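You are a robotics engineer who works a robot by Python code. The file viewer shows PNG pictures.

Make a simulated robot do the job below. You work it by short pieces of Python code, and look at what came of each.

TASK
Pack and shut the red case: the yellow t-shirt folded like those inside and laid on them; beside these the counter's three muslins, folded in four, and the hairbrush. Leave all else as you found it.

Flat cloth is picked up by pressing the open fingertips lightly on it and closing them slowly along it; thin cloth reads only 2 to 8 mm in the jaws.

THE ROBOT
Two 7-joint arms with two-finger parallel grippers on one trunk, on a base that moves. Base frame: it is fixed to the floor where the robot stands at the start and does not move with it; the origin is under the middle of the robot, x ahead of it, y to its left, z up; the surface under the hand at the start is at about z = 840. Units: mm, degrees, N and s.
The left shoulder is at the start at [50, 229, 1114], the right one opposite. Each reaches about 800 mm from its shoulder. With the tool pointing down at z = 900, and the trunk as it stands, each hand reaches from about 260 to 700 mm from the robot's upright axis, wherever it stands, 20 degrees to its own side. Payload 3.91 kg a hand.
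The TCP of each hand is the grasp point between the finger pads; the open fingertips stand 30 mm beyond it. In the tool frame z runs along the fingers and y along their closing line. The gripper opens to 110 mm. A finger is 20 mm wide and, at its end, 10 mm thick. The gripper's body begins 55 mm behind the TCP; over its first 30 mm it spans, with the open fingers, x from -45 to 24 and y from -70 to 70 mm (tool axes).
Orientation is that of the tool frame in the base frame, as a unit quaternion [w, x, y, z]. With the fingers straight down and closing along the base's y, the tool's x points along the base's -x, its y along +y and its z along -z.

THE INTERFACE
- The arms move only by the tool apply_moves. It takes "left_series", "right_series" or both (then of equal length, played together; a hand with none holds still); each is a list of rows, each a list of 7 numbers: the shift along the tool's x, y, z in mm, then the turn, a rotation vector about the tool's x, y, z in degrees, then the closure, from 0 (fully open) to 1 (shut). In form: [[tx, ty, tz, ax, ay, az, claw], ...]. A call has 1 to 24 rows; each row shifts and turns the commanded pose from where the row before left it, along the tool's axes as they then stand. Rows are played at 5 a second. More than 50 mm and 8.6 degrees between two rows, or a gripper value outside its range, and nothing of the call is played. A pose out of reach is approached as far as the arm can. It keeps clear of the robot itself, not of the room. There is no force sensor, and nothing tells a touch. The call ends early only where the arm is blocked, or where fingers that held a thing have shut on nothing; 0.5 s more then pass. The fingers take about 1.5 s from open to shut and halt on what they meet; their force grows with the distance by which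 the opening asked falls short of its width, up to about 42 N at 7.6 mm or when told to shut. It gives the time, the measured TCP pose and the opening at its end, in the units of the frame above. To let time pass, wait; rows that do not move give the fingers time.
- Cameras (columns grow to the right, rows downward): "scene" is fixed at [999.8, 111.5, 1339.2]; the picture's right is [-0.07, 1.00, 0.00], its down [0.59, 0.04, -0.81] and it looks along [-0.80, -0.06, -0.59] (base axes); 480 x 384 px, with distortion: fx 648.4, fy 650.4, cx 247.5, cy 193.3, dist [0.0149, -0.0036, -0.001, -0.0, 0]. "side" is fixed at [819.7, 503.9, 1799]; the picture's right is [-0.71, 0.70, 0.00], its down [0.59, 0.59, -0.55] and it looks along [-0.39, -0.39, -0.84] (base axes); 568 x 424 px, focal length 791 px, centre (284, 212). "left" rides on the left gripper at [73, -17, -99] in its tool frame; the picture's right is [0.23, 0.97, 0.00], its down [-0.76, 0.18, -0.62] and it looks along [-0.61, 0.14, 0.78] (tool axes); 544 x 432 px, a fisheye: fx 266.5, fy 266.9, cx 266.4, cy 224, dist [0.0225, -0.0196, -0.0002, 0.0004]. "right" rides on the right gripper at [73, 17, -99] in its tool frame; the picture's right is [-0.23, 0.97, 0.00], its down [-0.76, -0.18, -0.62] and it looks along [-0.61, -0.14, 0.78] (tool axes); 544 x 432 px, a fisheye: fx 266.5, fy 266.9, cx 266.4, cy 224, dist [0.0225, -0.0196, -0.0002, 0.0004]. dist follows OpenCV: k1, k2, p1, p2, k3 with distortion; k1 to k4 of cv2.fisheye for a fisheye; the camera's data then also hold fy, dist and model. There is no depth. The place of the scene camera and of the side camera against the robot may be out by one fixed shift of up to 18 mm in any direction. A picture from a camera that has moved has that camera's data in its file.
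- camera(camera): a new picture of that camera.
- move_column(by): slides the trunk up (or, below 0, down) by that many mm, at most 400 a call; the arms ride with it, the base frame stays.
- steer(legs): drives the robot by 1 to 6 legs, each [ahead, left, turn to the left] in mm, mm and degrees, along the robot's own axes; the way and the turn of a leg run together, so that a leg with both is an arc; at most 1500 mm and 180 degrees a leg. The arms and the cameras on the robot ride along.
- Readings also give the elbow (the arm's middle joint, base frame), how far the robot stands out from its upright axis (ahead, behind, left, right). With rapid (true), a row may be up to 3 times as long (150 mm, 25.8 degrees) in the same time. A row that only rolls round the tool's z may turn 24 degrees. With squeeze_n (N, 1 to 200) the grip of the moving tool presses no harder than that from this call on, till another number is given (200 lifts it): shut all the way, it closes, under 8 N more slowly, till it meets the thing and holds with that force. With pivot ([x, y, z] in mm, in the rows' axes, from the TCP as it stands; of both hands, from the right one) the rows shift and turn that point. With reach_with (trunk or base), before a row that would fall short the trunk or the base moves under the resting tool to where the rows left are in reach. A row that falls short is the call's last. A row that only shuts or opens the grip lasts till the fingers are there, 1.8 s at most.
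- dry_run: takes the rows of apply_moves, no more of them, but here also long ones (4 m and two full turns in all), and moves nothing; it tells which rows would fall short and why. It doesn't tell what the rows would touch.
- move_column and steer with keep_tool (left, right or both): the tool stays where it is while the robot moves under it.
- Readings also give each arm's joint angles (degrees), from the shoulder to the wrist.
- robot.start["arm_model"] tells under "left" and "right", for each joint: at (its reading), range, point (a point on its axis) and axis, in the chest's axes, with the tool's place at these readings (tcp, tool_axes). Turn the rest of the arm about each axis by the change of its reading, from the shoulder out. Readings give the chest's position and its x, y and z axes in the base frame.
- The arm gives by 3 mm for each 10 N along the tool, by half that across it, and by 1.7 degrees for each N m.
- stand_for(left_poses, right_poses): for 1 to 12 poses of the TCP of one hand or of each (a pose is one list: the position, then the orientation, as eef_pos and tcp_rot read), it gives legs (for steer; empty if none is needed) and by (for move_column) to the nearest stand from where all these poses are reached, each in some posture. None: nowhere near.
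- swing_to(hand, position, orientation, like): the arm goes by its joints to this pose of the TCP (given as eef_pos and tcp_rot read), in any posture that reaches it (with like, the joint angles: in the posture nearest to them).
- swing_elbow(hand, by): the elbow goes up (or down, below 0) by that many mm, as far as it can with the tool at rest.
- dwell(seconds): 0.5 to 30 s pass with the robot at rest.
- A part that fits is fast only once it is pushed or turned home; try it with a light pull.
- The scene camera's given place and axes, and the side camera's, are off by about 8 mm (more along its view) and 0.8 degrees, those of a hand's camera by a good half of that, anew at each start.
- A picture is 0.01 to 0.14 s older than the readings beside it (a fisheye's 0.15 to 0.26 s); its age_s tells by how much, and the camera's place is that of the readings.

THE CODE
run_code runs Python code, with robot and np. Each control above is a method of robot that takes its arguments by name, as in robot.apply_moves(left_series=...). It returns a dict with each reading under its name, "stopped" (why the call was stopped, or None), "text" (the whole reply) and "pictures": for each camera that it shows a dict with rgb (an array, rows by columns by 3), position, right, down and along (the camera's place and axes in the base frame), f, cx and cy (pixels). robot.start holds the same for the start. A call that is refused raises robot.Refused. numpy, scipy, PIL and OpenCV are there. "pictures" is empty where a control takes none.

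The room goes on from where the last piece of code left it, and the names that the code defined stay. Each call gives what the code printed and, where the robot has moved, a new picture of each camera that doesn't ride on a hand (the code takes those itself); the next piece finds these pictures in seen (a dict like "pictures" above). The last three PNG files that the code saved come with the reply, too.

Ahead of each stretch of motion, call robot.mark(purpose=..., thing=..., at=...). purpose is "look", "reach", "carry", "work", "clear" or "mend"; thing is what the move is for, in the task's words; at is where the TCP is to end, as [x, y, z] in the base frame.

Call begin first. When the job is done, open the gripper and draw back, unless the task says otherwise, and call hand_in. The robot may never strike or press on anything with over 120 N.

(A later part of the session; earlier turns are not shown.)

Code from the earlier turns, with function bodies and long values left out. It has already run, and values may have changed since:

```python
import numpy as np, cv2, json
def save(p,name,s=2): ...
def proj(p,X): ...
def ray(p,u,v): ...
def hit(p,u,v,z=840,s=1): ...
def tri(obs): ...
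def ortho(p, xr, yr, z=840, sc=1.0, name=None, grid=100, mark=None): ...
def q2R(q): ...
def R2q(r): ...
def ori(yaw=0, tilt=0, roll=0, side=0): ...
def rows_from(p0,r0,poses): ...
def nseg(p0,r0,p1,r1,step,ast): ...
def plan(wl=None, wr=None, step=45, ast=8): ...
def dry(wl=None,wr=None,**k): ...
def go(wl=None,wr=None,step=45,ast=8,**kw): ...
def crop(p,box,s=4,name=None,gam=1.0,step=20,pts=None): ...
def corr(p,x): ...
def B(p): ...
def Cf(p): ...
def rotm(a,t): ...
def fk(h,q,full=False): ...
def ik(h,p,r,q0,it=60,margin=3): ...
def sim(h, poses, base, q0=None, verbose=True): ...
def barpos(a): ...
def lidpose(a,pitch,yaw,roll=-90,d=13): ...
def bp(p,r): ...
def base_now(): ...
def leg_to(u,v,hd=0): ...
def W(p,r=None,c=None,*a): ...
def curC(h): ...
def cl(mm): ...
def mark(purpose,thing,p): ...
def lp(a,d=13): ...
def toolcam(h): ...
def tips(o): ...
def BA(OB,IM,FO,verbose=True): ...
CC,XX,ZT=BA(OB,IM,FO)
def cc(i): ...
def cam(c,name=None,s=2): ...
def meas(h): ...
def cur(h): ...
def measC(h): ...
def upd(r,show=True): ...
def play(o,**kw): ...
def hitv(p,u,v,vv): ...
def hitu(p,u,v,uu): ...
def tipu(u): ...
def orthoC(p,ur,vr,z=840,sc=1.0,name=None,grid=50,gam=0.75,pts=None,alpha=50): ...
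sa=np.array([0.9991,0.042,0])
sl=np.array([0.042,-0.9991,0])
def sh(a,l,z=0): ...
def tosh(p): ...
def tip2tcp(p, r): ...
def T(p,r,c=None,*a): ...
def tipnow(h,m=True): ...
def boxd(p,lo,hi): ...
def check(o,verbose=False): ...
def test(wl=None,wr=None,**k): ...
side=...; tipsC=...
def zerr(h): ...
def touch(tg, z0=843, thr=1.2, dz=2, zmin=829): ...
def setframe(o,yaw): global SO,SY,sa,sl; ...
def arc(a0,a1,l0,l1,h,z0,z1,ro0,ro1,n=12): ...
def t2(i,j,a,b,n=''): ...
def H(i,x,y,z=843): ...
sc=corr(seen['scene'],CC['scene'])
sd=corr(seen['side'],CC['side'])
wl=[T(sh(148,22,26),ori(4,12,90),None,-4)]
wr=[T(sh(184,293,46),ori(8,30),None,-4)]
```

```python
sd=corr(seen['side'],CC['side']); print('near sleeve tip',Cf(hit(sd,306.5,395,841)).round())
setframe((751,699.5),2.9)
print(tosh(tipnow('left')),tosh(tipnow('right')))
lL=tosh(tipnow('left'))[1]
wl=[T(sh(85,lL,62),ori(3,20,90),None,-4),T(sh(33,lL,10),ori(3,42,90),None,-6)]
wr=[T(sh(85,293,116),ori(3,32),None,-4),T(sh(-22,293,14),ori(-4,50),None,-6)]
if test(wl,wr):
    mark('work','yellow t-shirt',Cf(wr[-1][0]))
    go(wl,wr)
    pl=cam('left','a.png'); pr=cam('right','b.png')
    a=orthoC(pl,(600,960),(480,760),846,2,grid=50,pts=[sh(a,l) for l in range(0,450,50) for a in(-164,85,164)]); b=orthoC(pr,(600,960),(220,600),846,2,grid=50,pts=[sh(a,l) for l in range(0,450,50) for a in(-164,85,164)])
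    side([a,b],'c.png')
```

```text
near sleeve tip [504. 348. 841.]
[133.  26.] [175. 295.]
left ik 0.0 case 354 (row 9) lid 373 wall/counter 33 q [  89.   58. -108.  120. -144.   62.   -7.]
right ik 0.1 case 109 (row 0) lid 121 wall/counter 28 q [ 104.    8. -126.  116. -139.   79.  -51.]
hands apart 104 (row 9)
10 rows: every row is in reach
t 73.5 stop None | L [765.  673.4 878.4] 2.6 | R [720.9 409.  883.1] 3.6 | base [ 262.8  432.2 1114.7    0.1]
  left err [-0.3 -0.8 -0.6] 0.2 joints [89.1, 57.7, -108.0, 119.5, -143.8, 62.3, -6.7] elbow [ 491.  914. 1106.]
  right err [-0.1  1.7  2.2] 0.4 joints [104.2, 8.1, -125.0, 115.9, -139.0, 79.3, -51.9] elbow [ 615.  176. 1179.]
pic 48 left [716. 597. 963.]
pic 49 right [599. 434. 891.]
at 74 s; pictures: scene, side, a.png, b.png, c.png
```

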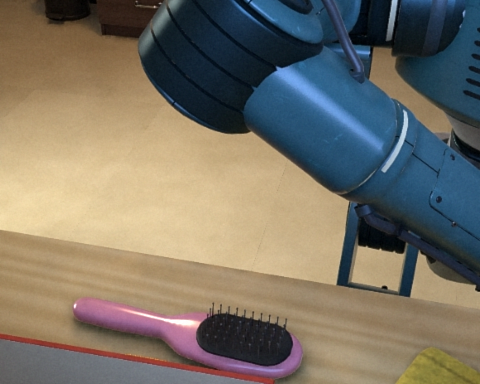

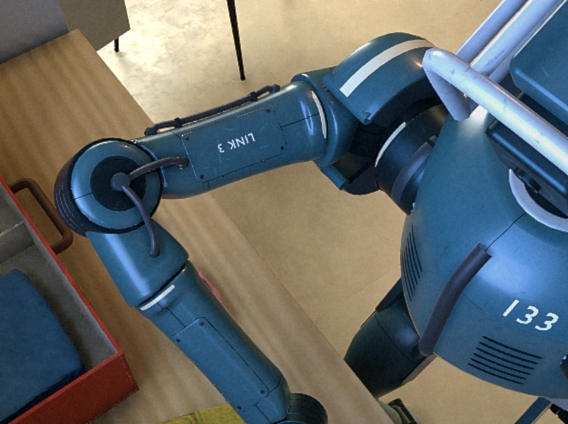

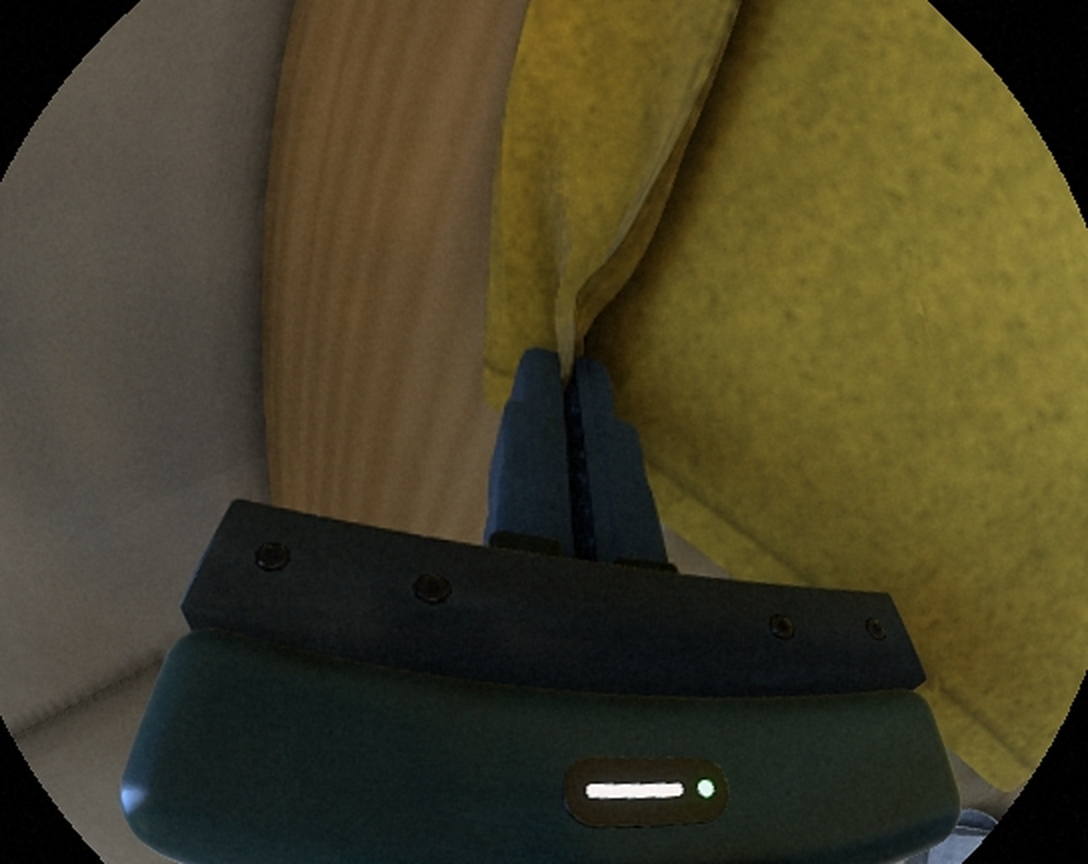

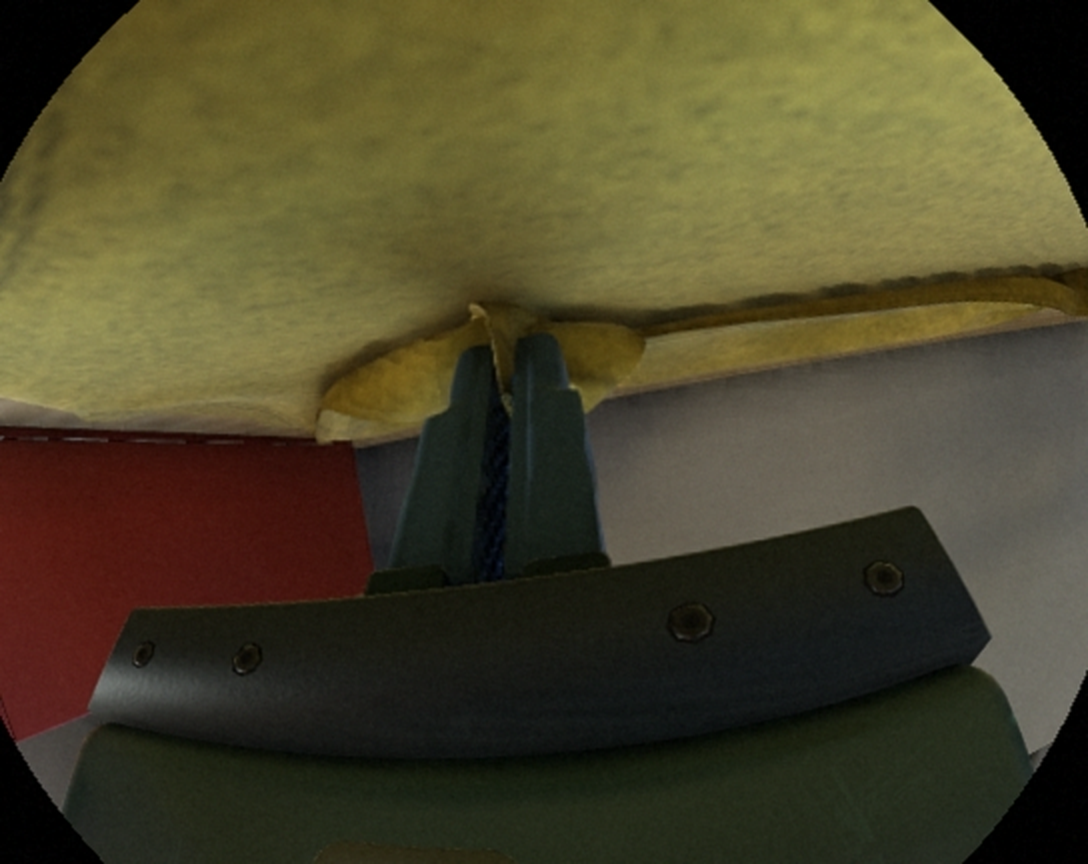

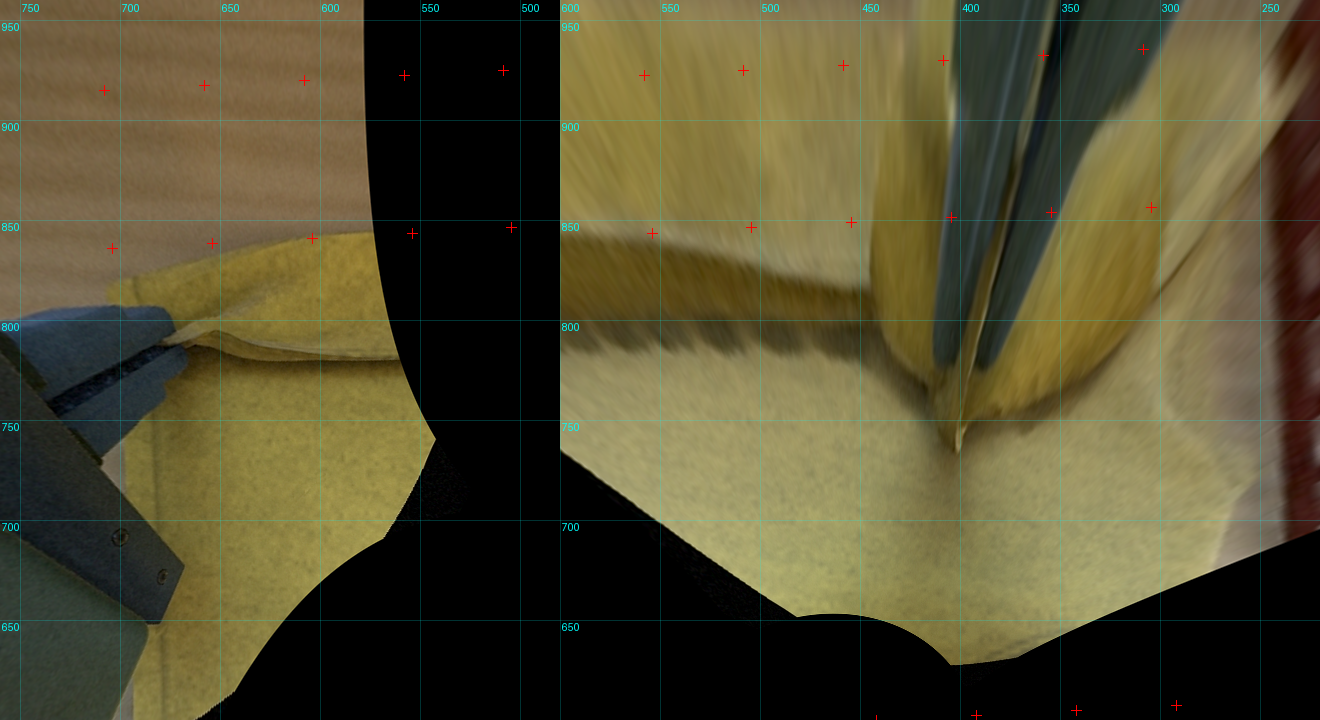

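```python
wl=[T(sh(31,lL,14),ori(3,42,90),cl(14),-2),T(sh(-5,lL,14),ori(3,42,90),cl(14),-3),T(sh(-30,lL,50),ori(3,30,90),cl(24),-2),T([640,670,990],ori(3,0,90),cl(28))]
wr=[T(sh(-23,293,15),ori(-4,50),cl(26),-2),T(sh(-45,293,28),ori(-4,48),cl(34),-3),T(sh(-70,293,70),ori(-4,38),cl(34),-2),T([650,380,1000],ori(-10,10),cl(40))]
if test(wl,wr):
    mark('clear','yellow t-shirt',Cf(wr[-1][0]))
    go(wl,wr)
    pl=cam('left','a.png'); pr=cam('right','b.png')
    a=orthoC(pl,(520,920),(480,760),845,2,grid=50,pts=[sh(a,l) for l in range(0,450,50) for a in(-164,-85,85)]); b=orthoC(pr,(520,920),(220,700),845,2,grid=50,pts=[sh(a,l) for l in range(0,450,50) for a in(-164,-85,85)])
    side([a,b],'c.png')
```

```text
left ik 0.2 case 353 (row 4) lid 421 wall/counter 35 q [112.  60. -96. 120. -74.  95. -27.]
right ik 0.1 case 109 (row 4) lid 280 wall/counter 28 q [ 119.   25. -100.  114.  -75.   83.  -84.]
hands apart 103 (row 2)
11 rows: every row is in reach
t 76.4 stop None | L [ 639.6  669.3 1019.8] 26.7 | R [ 644.9  381.5 1033.6] 41.1 | base [ 262.8  432.2 1114.6    0.1]
  left err [-0.4 -0.7 -0.2] 0.1 joints [111.8, 59.2, -96.7, 119.2, -74.4, 95.0, -27.3] elbow [ 472.  918. 1178.]
  right err [0.  0.6 2.3] 0.4 joints [118.5, 25.1, -99.5, 113.5, -75.2, 83.6, -84.0] elbow [ 568.   90. 1250.]
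pic 50 left [ 661.  597. 1119.]
pic 51 right [ 560.  413. 1118.]
at 76 s; pictures: scene, side, a.png, b.png, c.png
```

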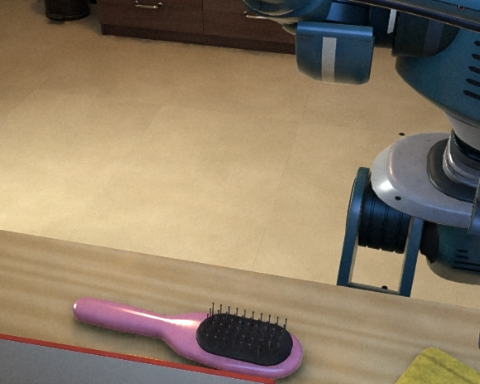

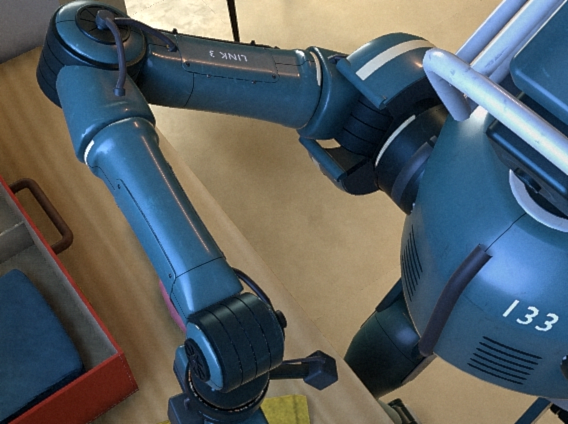

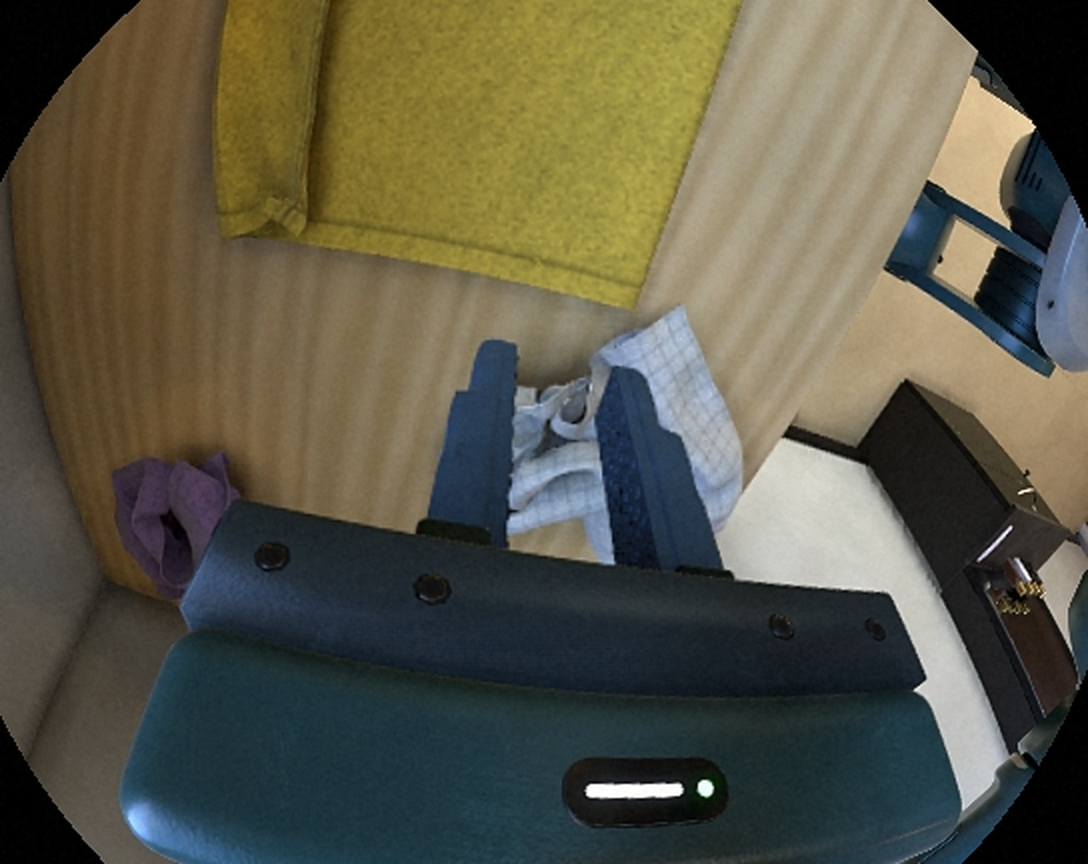

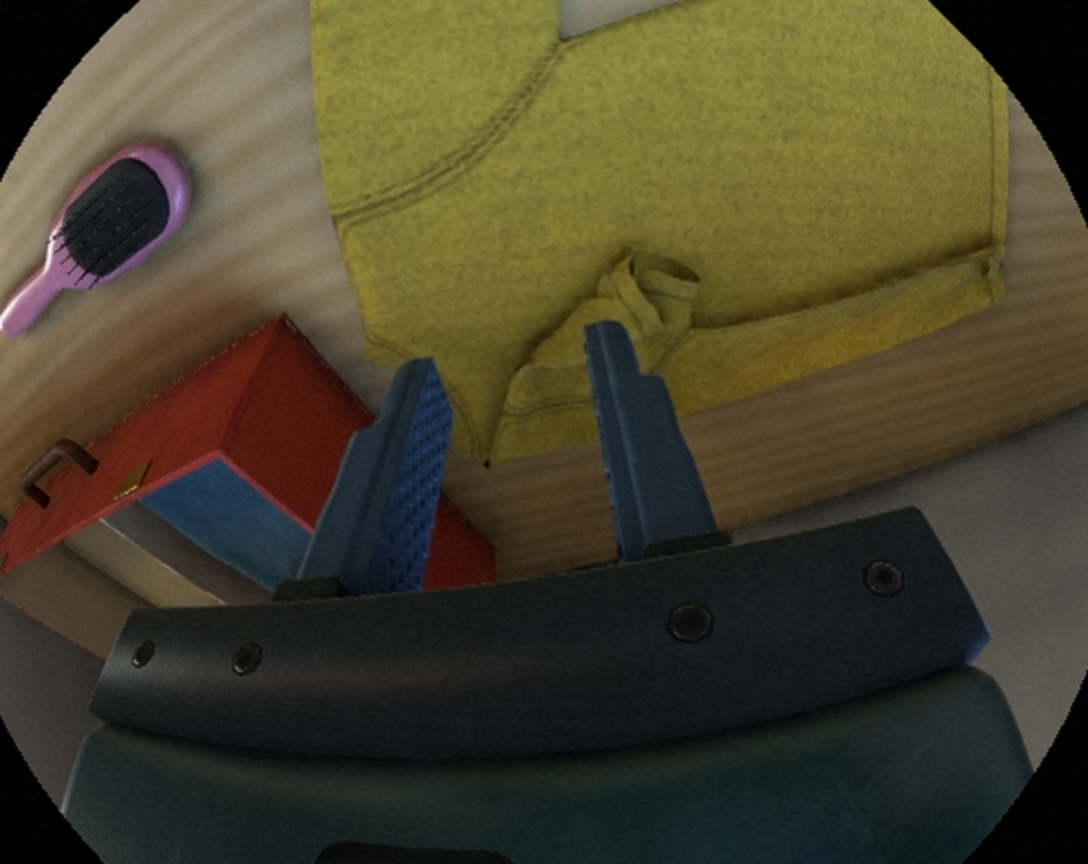

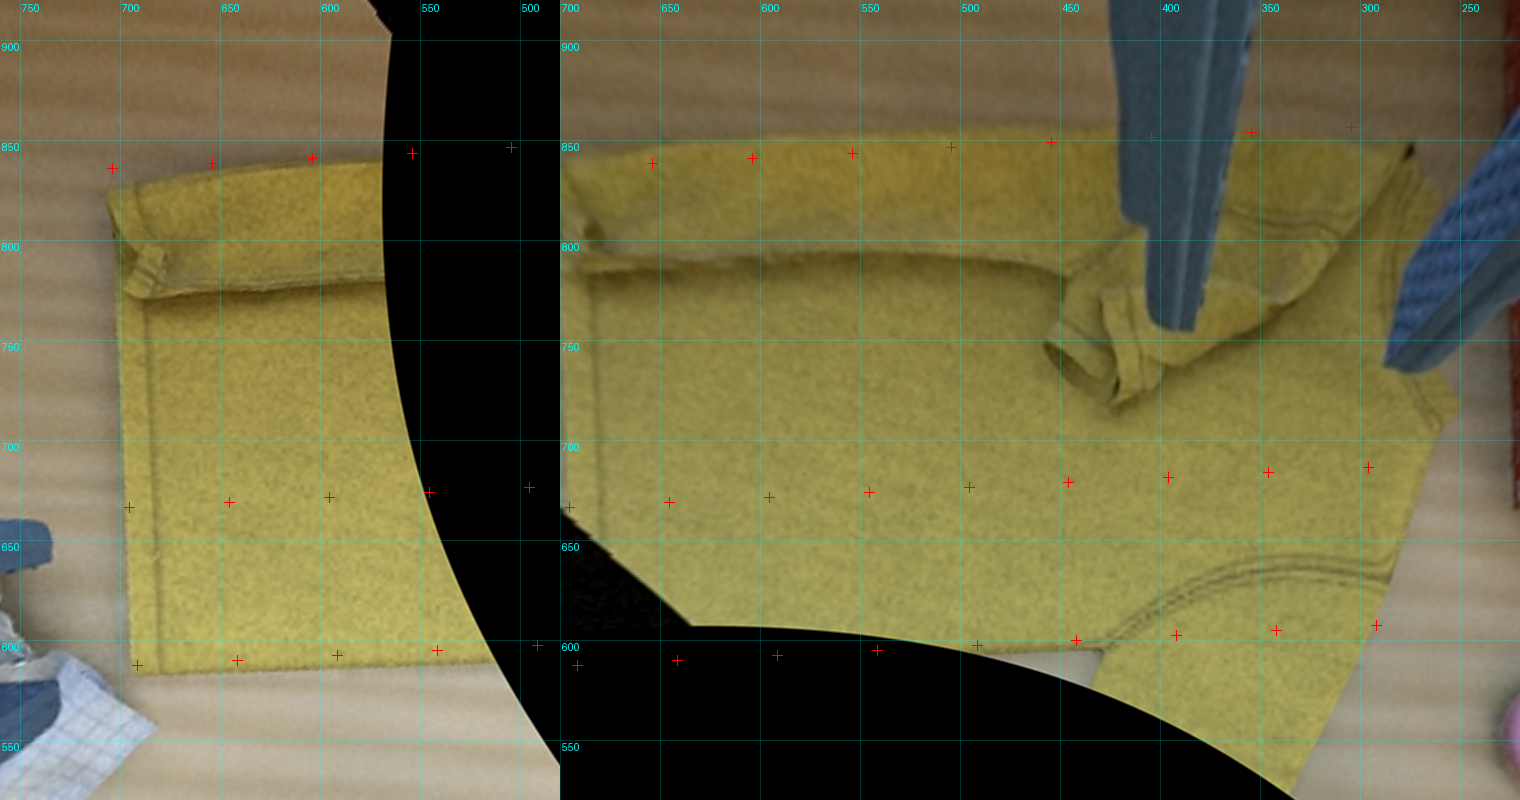

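```python
setframe((745.8,702.6),3.0)
def unit(x): x=np.array(x,float); return x/np.linalg.norm(x)
nA=np.array([505,347,840.]); ncd=0.54*sa-0.84*sl; nco=-0.84*sa-0.54*sl
gR=nA+ncd*28-nco*9; gL=sh(-164+9,14)
rL=ori(3,0,90); yR=np.degrees(np.arctan2(nco[0],-nco[1])); rR=ori(yR,0); print(gR,yR,gL)
wl=[T([610,680,930],rL,cl(26)),T(gL+[0,0,18],rL,cl(26))]
wr=[T([565,375,940],ori(-70,0),cl(26)),T(gR+[0,0,20],rR,cl(26))]
if test(wl,wr):
    mark('reach','yellow t-shirt',tip2tcp(gR,rR))
    go(wl,wr)
    pl=cam('left','a.png'); pr=cam('right','b.png')
    a=orthoC(pl,(520,660),(610,750),842,5,grid=20,pts=tipsC('left')); b=orthoC(pr,(460,600),(310,450),844,5,grid=20,pts=tipsC('right'))
    side([a,b],'c.png')
```

```text
[526.6723289  366.82140661 840.        ] -119.73522627210761 [591.7451255 680.5071133 840.       ]
left ik 0.3 case 368 (row 14) lid 458 wall/counter 103 q [  98.   67. -107.  133.  -94.   81.  -22.]
right ik 0.0 case 104 (row 12) lid 321 wall/counter 105 q [ 115.   20. -120.  135.  -86.   59.   48.]
hands apart 128 (row 0)
15 rows: every row is in reach
t 79.9 stop None | L [591.2 679.2 887.1] 26.7 | R [525.7 367.5 891.6] 25.1 | base [ 262.8  432.2 1115.5    0.1]
  left err [-0.6 -1.3 -0.9] 0.3 joints [98.0, 66.9, -107.6, 132.1, -94.5, 80.2, -22.2] elbow [ 447.  938. 1129.]
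  right err [-0.9  0.7  1.6] 0.4 joints [115.4, 20.0, -119.8, 134.7, -86.1, 58.9, 47.4] elbow [ 585.  114. 1234.]
pic 52 left [612. 607. 986.]
pic 53 right [577. 422. 991.]
at 80 s; pictures: scene, side, a.png, b.png, c.png
```

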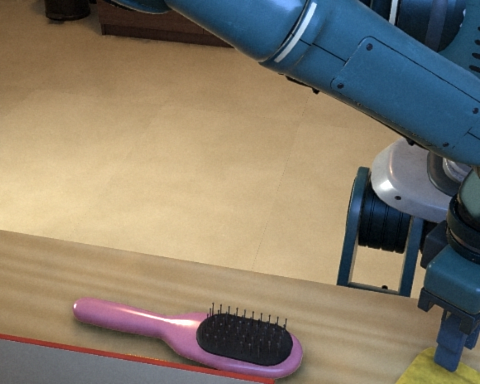

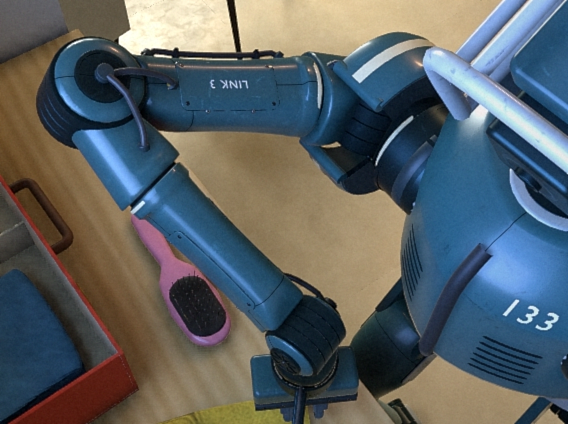

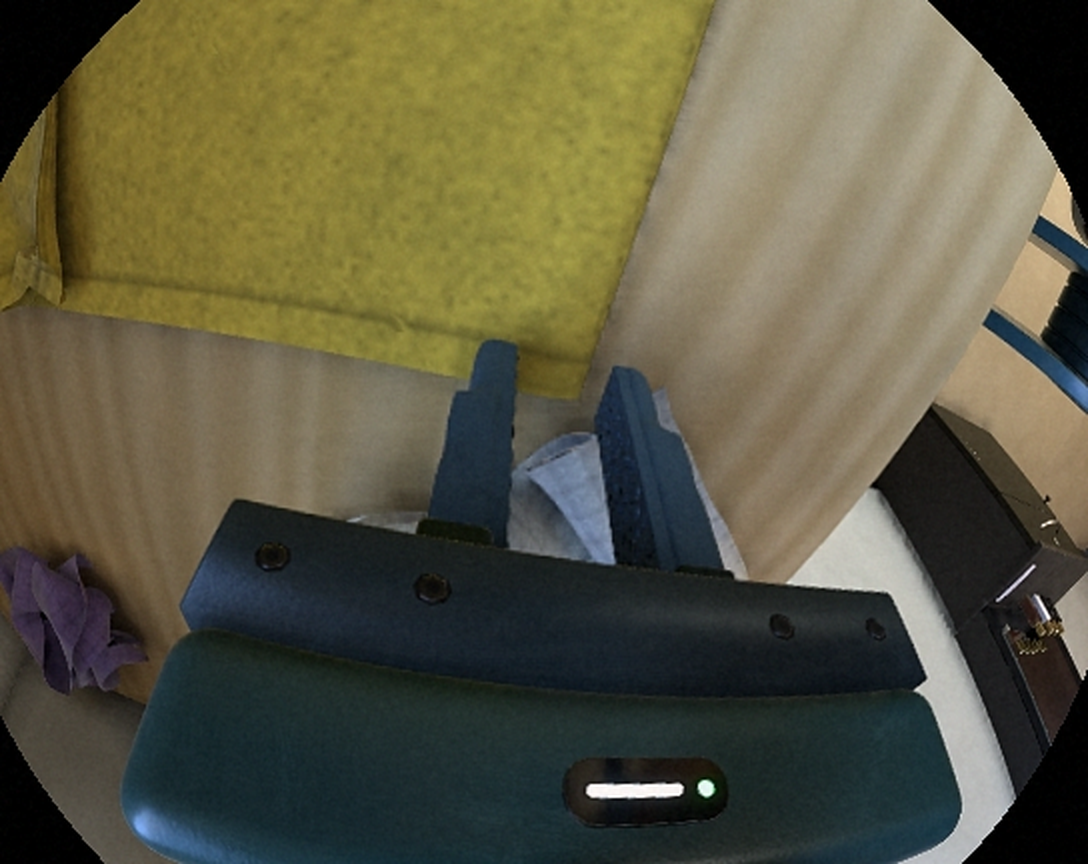

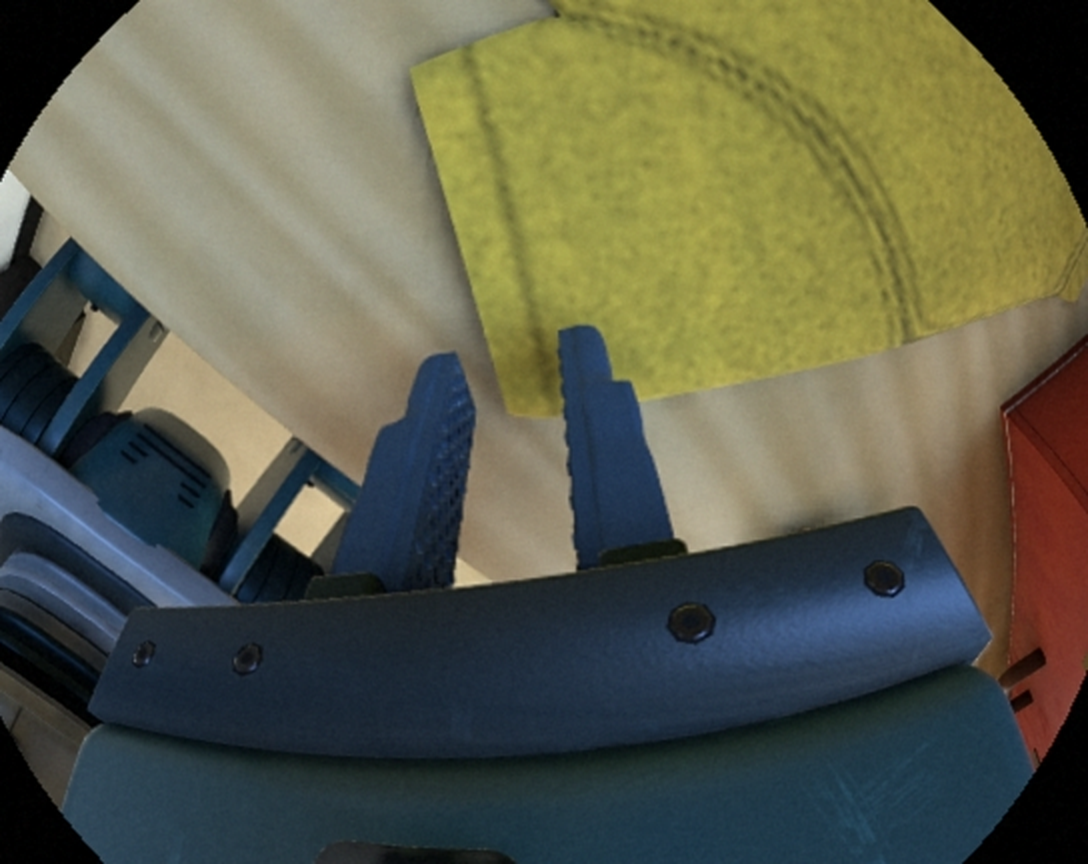

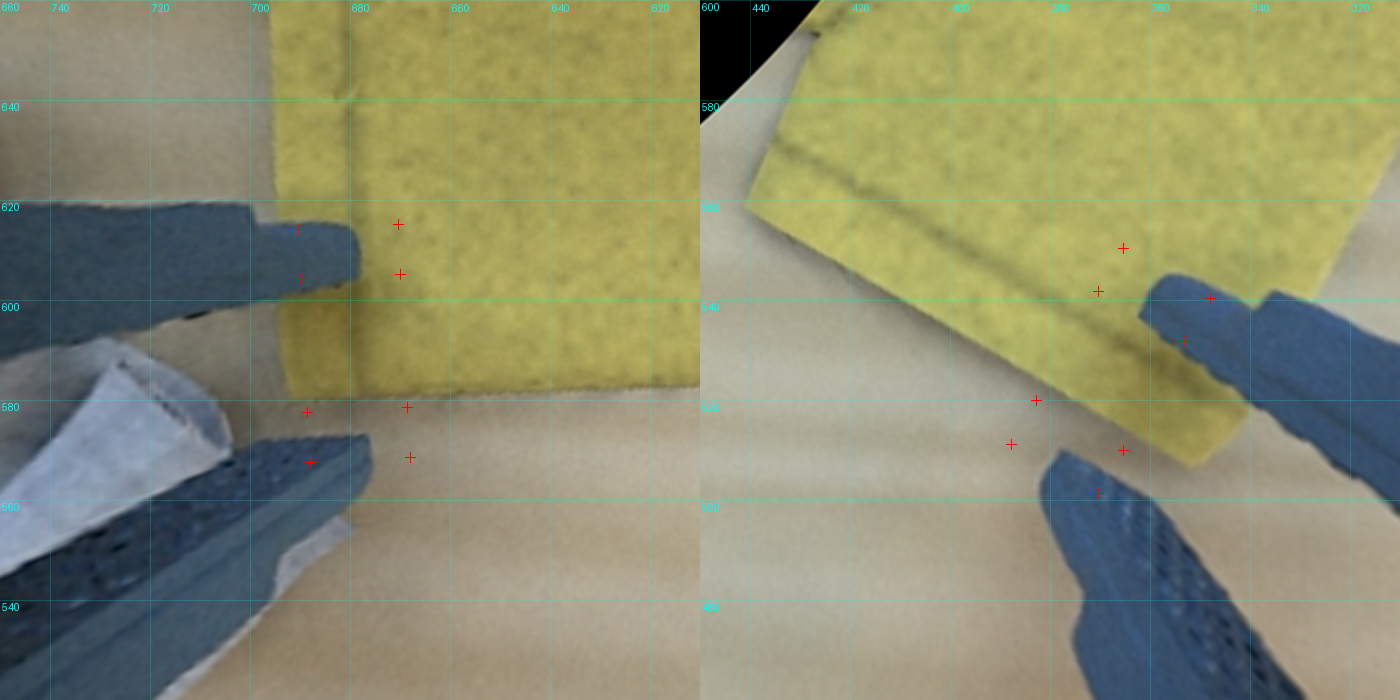

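```python
gL=gL-sa*2
zz=touch({'left':(gL,rL,cl(26)),'right':(gR,rR,cl(26))},z0={'left':841,'right':841})
gL2=gL+sa*8; gR2=gR-nco*8
go([T([gL2[0],gL2[1],zz['left']+0.5],rL,1.0,-6),W(None,None,None,-1)],[T([gR2[0],gR2[1],zz['right']+0.5],rR,1.0,-6),W(None,None,None,-1)])
pl=cam('left','a.png'); pr=cam('right','b.png')
```

```text
left cmd 841 give 1.7 tip [589.9 679.  841.7] | right cmd 841 give 1.3 tip [526.3 367.8 843.8] | 
t 82.2 stop None | L [597.4 680.  872. ] 3.6 | R [532.9 364.  874.7] 2.0 | base [ 262.8  432.2 1115.5    0.1]
  left err [-0.4 -0.9  0.5] 0.1 joints [95.7, 65.7, -108.2, 130.1, -96.6, 78.7, -22.6] elbow [ 453.  936. 1124.]
  right err [-0.8  1.1  3.2] 0.3 joints [113.1, 20.1, -122.1, 133.3, -89.3, 58.0, 47.0] elbow [ 590.  113. 1222.]
pic 54 left [619. 608. 970.]
pic 55 right [584. 419. 974.]
at 83 s; pictures: scene, side, a.png, b.png
```

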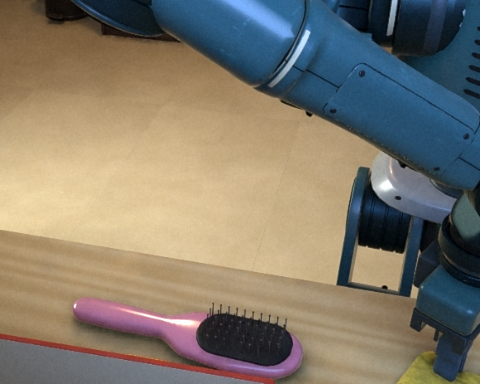

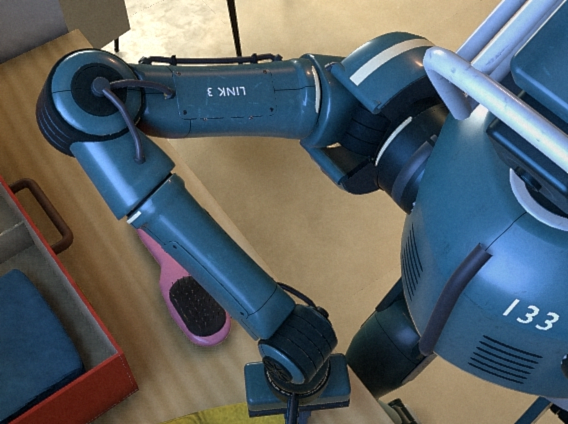

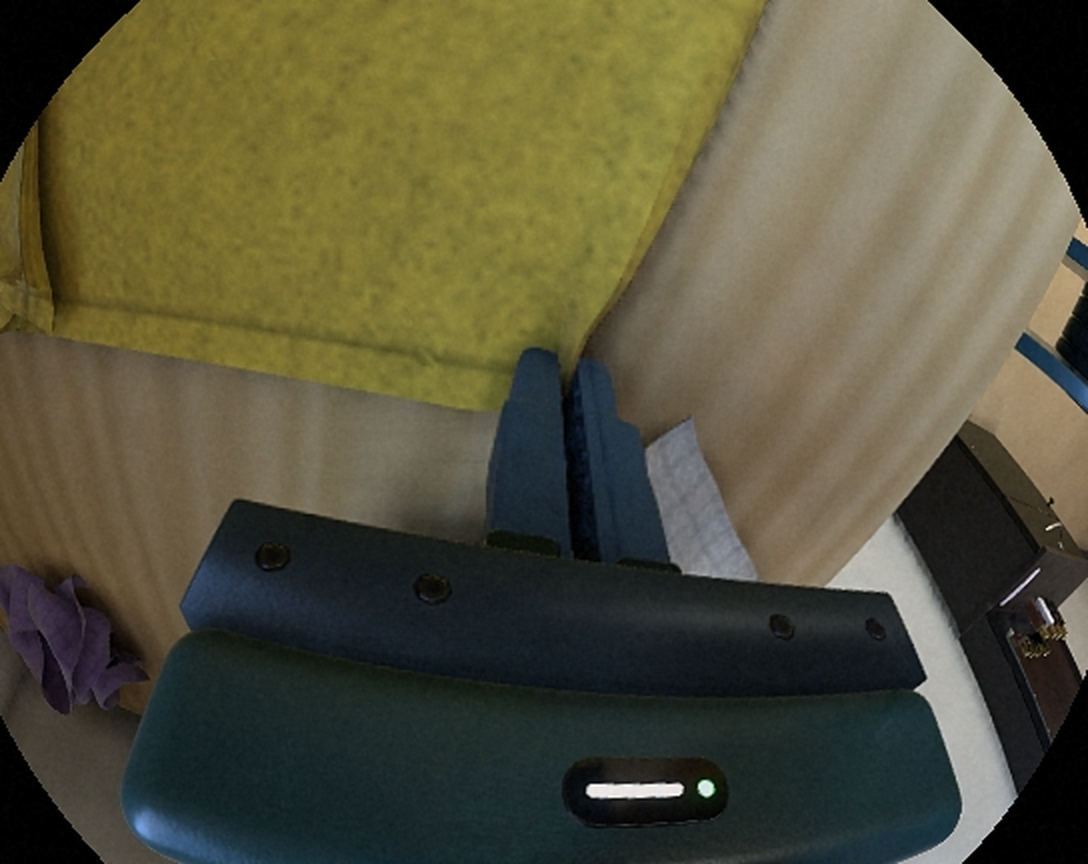

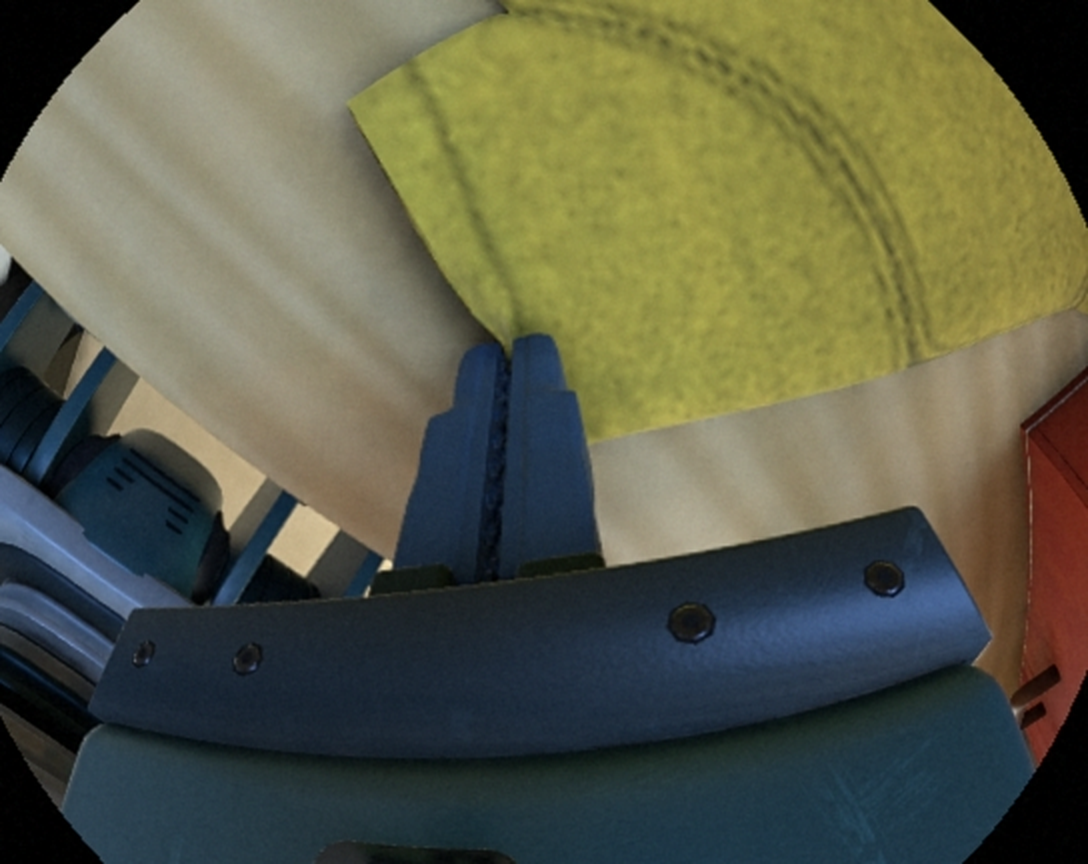

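```python
aL,lL=tosh(tipnow('left')); aR,lR=tosh(tipnow('right')); print(aL,lL,aR,lR)
wl=[T(sh(-83,lL,67),ori(3,-15,90),None,-6),T(sh(-25,lL,9),ori(3,-35,90),None,-7)]
wr=[T(sh(-83,lR,148),ori(3,-5,-90),None,-6),T(sh(56,lR,19),ori(3,-12,-60),None,-7)]
if test(wl,wr):
    mark('work','yellow t-shirt',Cf(wr[-1][0]))
    go(wl,wr)
    pl=cam('left','a.png'); pr=cam('right','b.png')
    a=orthoC(pl,(600,900),(480,760),846,2,grid=50,pts=[sh(a,l) for l in range(0,450,50) for a in(-83,85)]); b=orthoC(pr,(600,900),(220,600),846,2,grid=50,pts=[sh(a,l) for l in range(0,450,50) for a in(-83,85)])
    side([a,b],'c.png')
```

```text
-149.0 15.0 -230.0 327.0
left ik 0.0 case 368 (row 0) lid 396 wall/counter 44 q [  90.   33. -106.   63.  -65.  106.  -58.]
right ik 0.1 case 76 (row 12) lid 133 wall/counter 88 q [  93.    3. -109.   44.  -66.   89.  -84.]
hands apart 131 (row 11)
13 rows: every row is in reach
t 85.8 stop None | L [738.2 685.  878.7] 3.5 | R [825.1 379.8 893.1] 1.7 | base [ 262.7  432.2 1115.3    0.1]
  left err [-0.6 -2.2 -0.6] 0.2 joints [89.1, 32.3, -105.4, 61.7, -65.0, 105.8, -58.5] elbow [ 582.  811. 1106.]
  right err [0.1 0.5 1.9] 0.3 joints [92.8, 2.3, -107.8, 42.6, -67.6, 90.0, -84.7] elbow [ 622.  210. 1124.]
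pic 56 left [813. 616. 949.]
pic 57 right [821. 452. 995.]
at 86 s; pictures: scene, side, a.png, b.png, c.png
```

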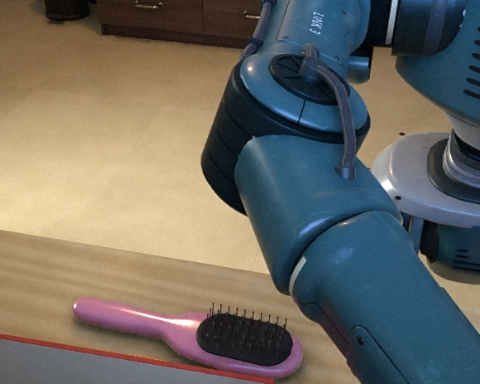

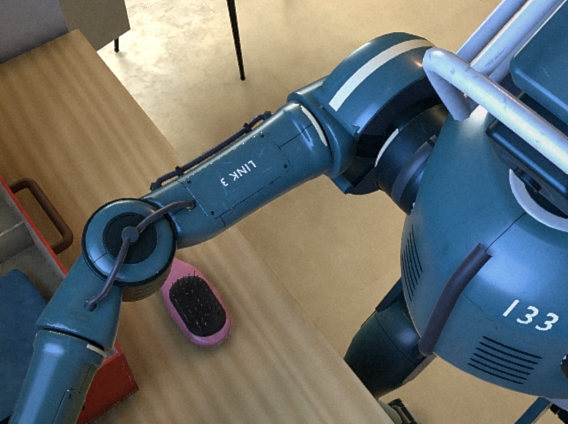

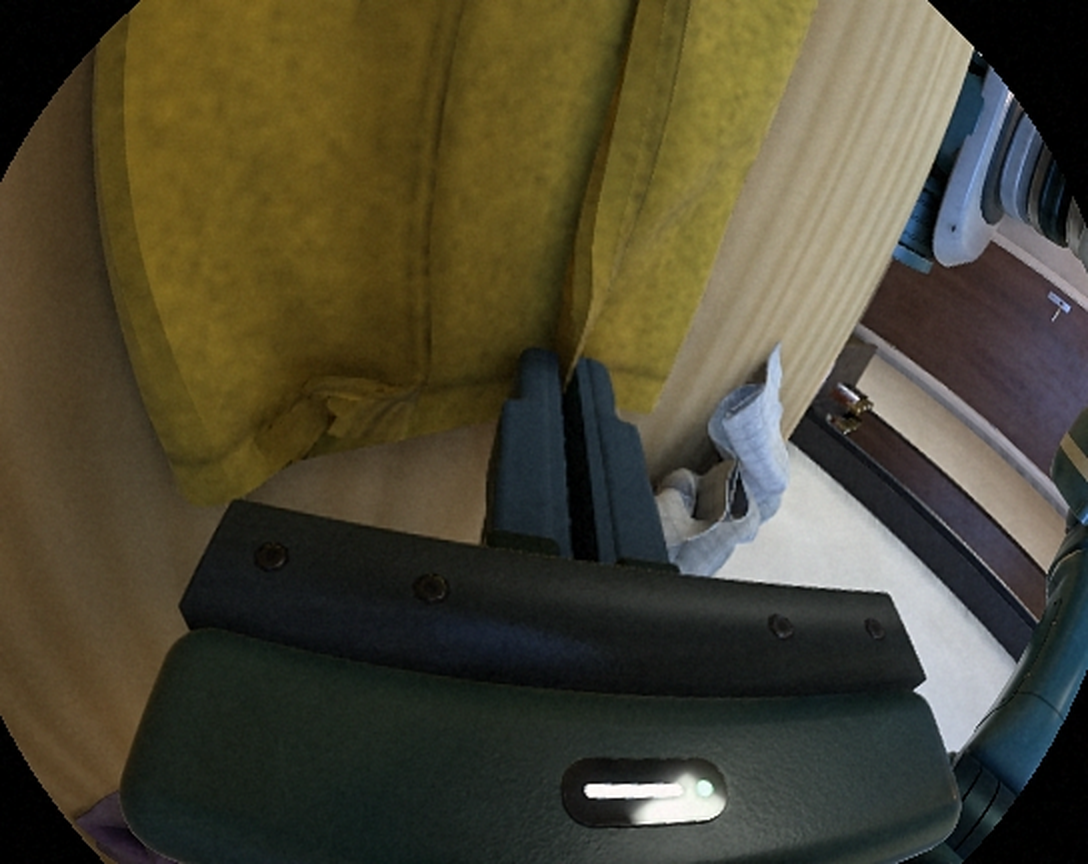

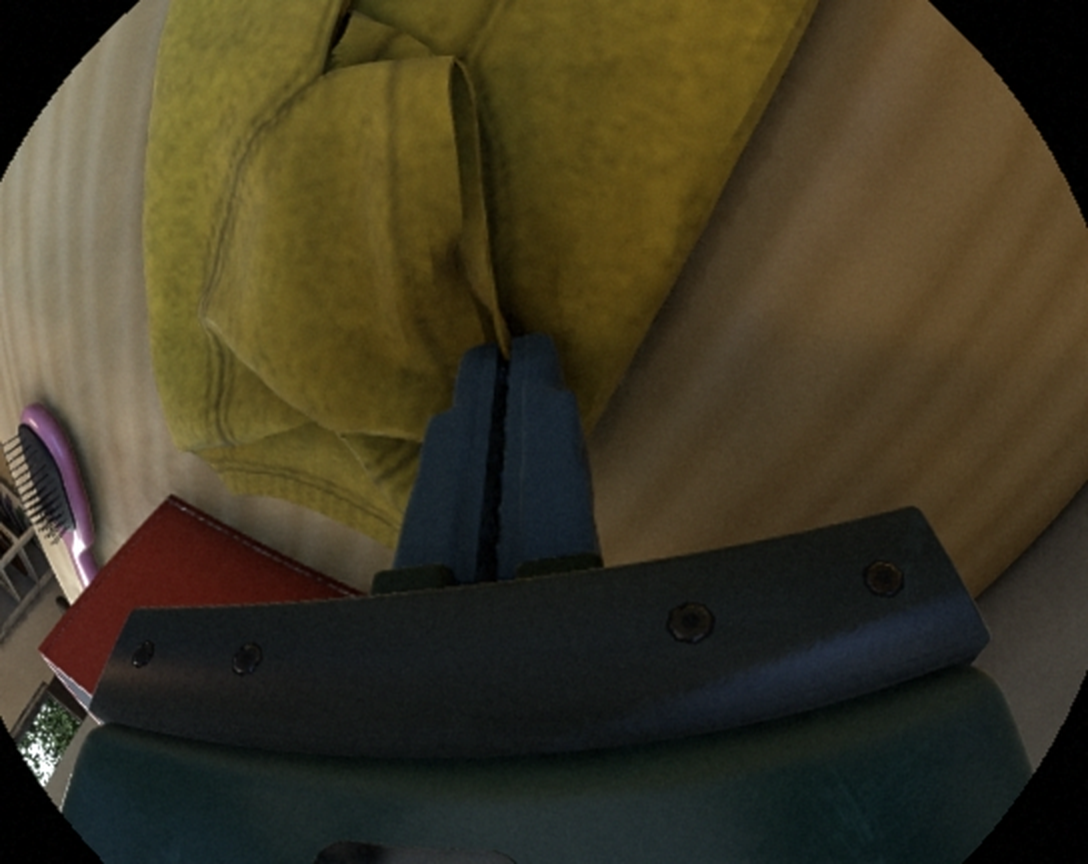

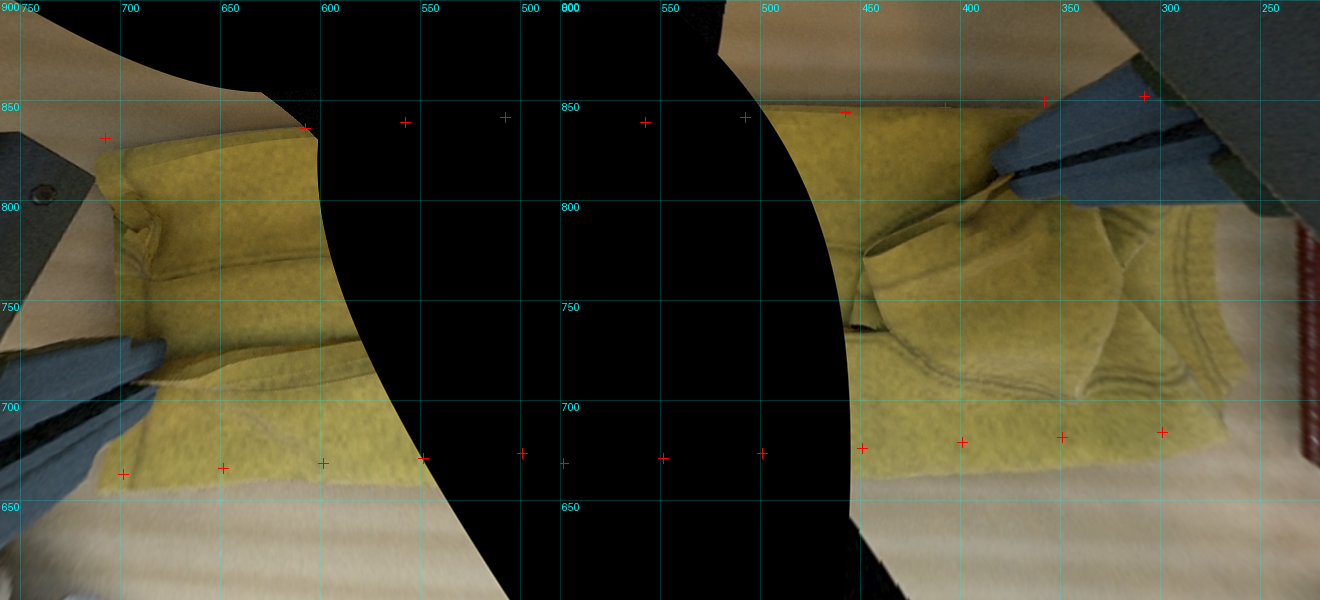

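```python
wl=[T(sh(-24,lL,13),ori(3,-35,90),cl(14),-2),T(sh(10,lL,13),ori(3,-30,90),cl(14),-3),T(sh(15,lL,50),ori(3,-20,90),cl(14),-2),T([750,690,1020],ori(3,0,70),cl(14))]
wr=[T(sh(57,lR,20),ori(3,-12,-60),cl(16),-2),T(sh(86,lR-10,20),ori(3,-4,-60),cl(16),-3),T(sh(86,lR-10,60),ori(3,0,-60),cl(16),-2),T([750,370,1030],ori(3,0,-70),cl(16))]
if test(wl,wr):
    mark('clear','yellow t-shirt',Cf(wr[-1][0]))
    go(wl,wr)
    pl=cam('left','a.png'); pr=cam('right','b.png')
    a=orthoC(pl,(600,900),(480,760),848,2.4,grid=50,pts=[sh(a,l) for l in range(0,450,50) for a in(-83,85)]); b=orthoC(pr,(600,900),(220,520),848,2.4,grid=50,pts=[sh(a,l) for l in range(0,450,50) for a in(-83,85)])
    side([a,b],'c.png')
```

```text
left ik 0.2 case 374 (row 0) lid 390 wall/counter 46 q [111.  48. -97.  91. -76.  98. -64.]
right ik 0.3 case 76 (row 0) lid 132 wall/counter 88 q [ 116.   19. -104.   82.  -65.   89.  -53.]
hands apart 123 (row 4)
11 rows: every row is in reach
t 88.7 stop None | L [ 749.5  688.8 1049.6] 13.5 | R [ 749.5  370.1 1062.2] 15.7 | base [ 262.8  432.2 1114.8    0.1]
  left err [-0.5 -1.2 -0.4] 0.2 joints [110.9, 47.5, -97.2, 90.6, -75.9, 98.1, -64.2] elbow [ 519.  876. 1192.]
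  right err [-0.5  0.1  2.2] 0.1 joints [116.7, 19.1, -103.7, 81.3, -64.4, 89.7, -53.6] elbow [ 581.  121. 1245.]
pic 58 left [ 745.  614. 1148.]
pic 59 right [ 737.  444. 1161.]
at 89 s; pictures: scene, side, a.png, b.png, c.png
```

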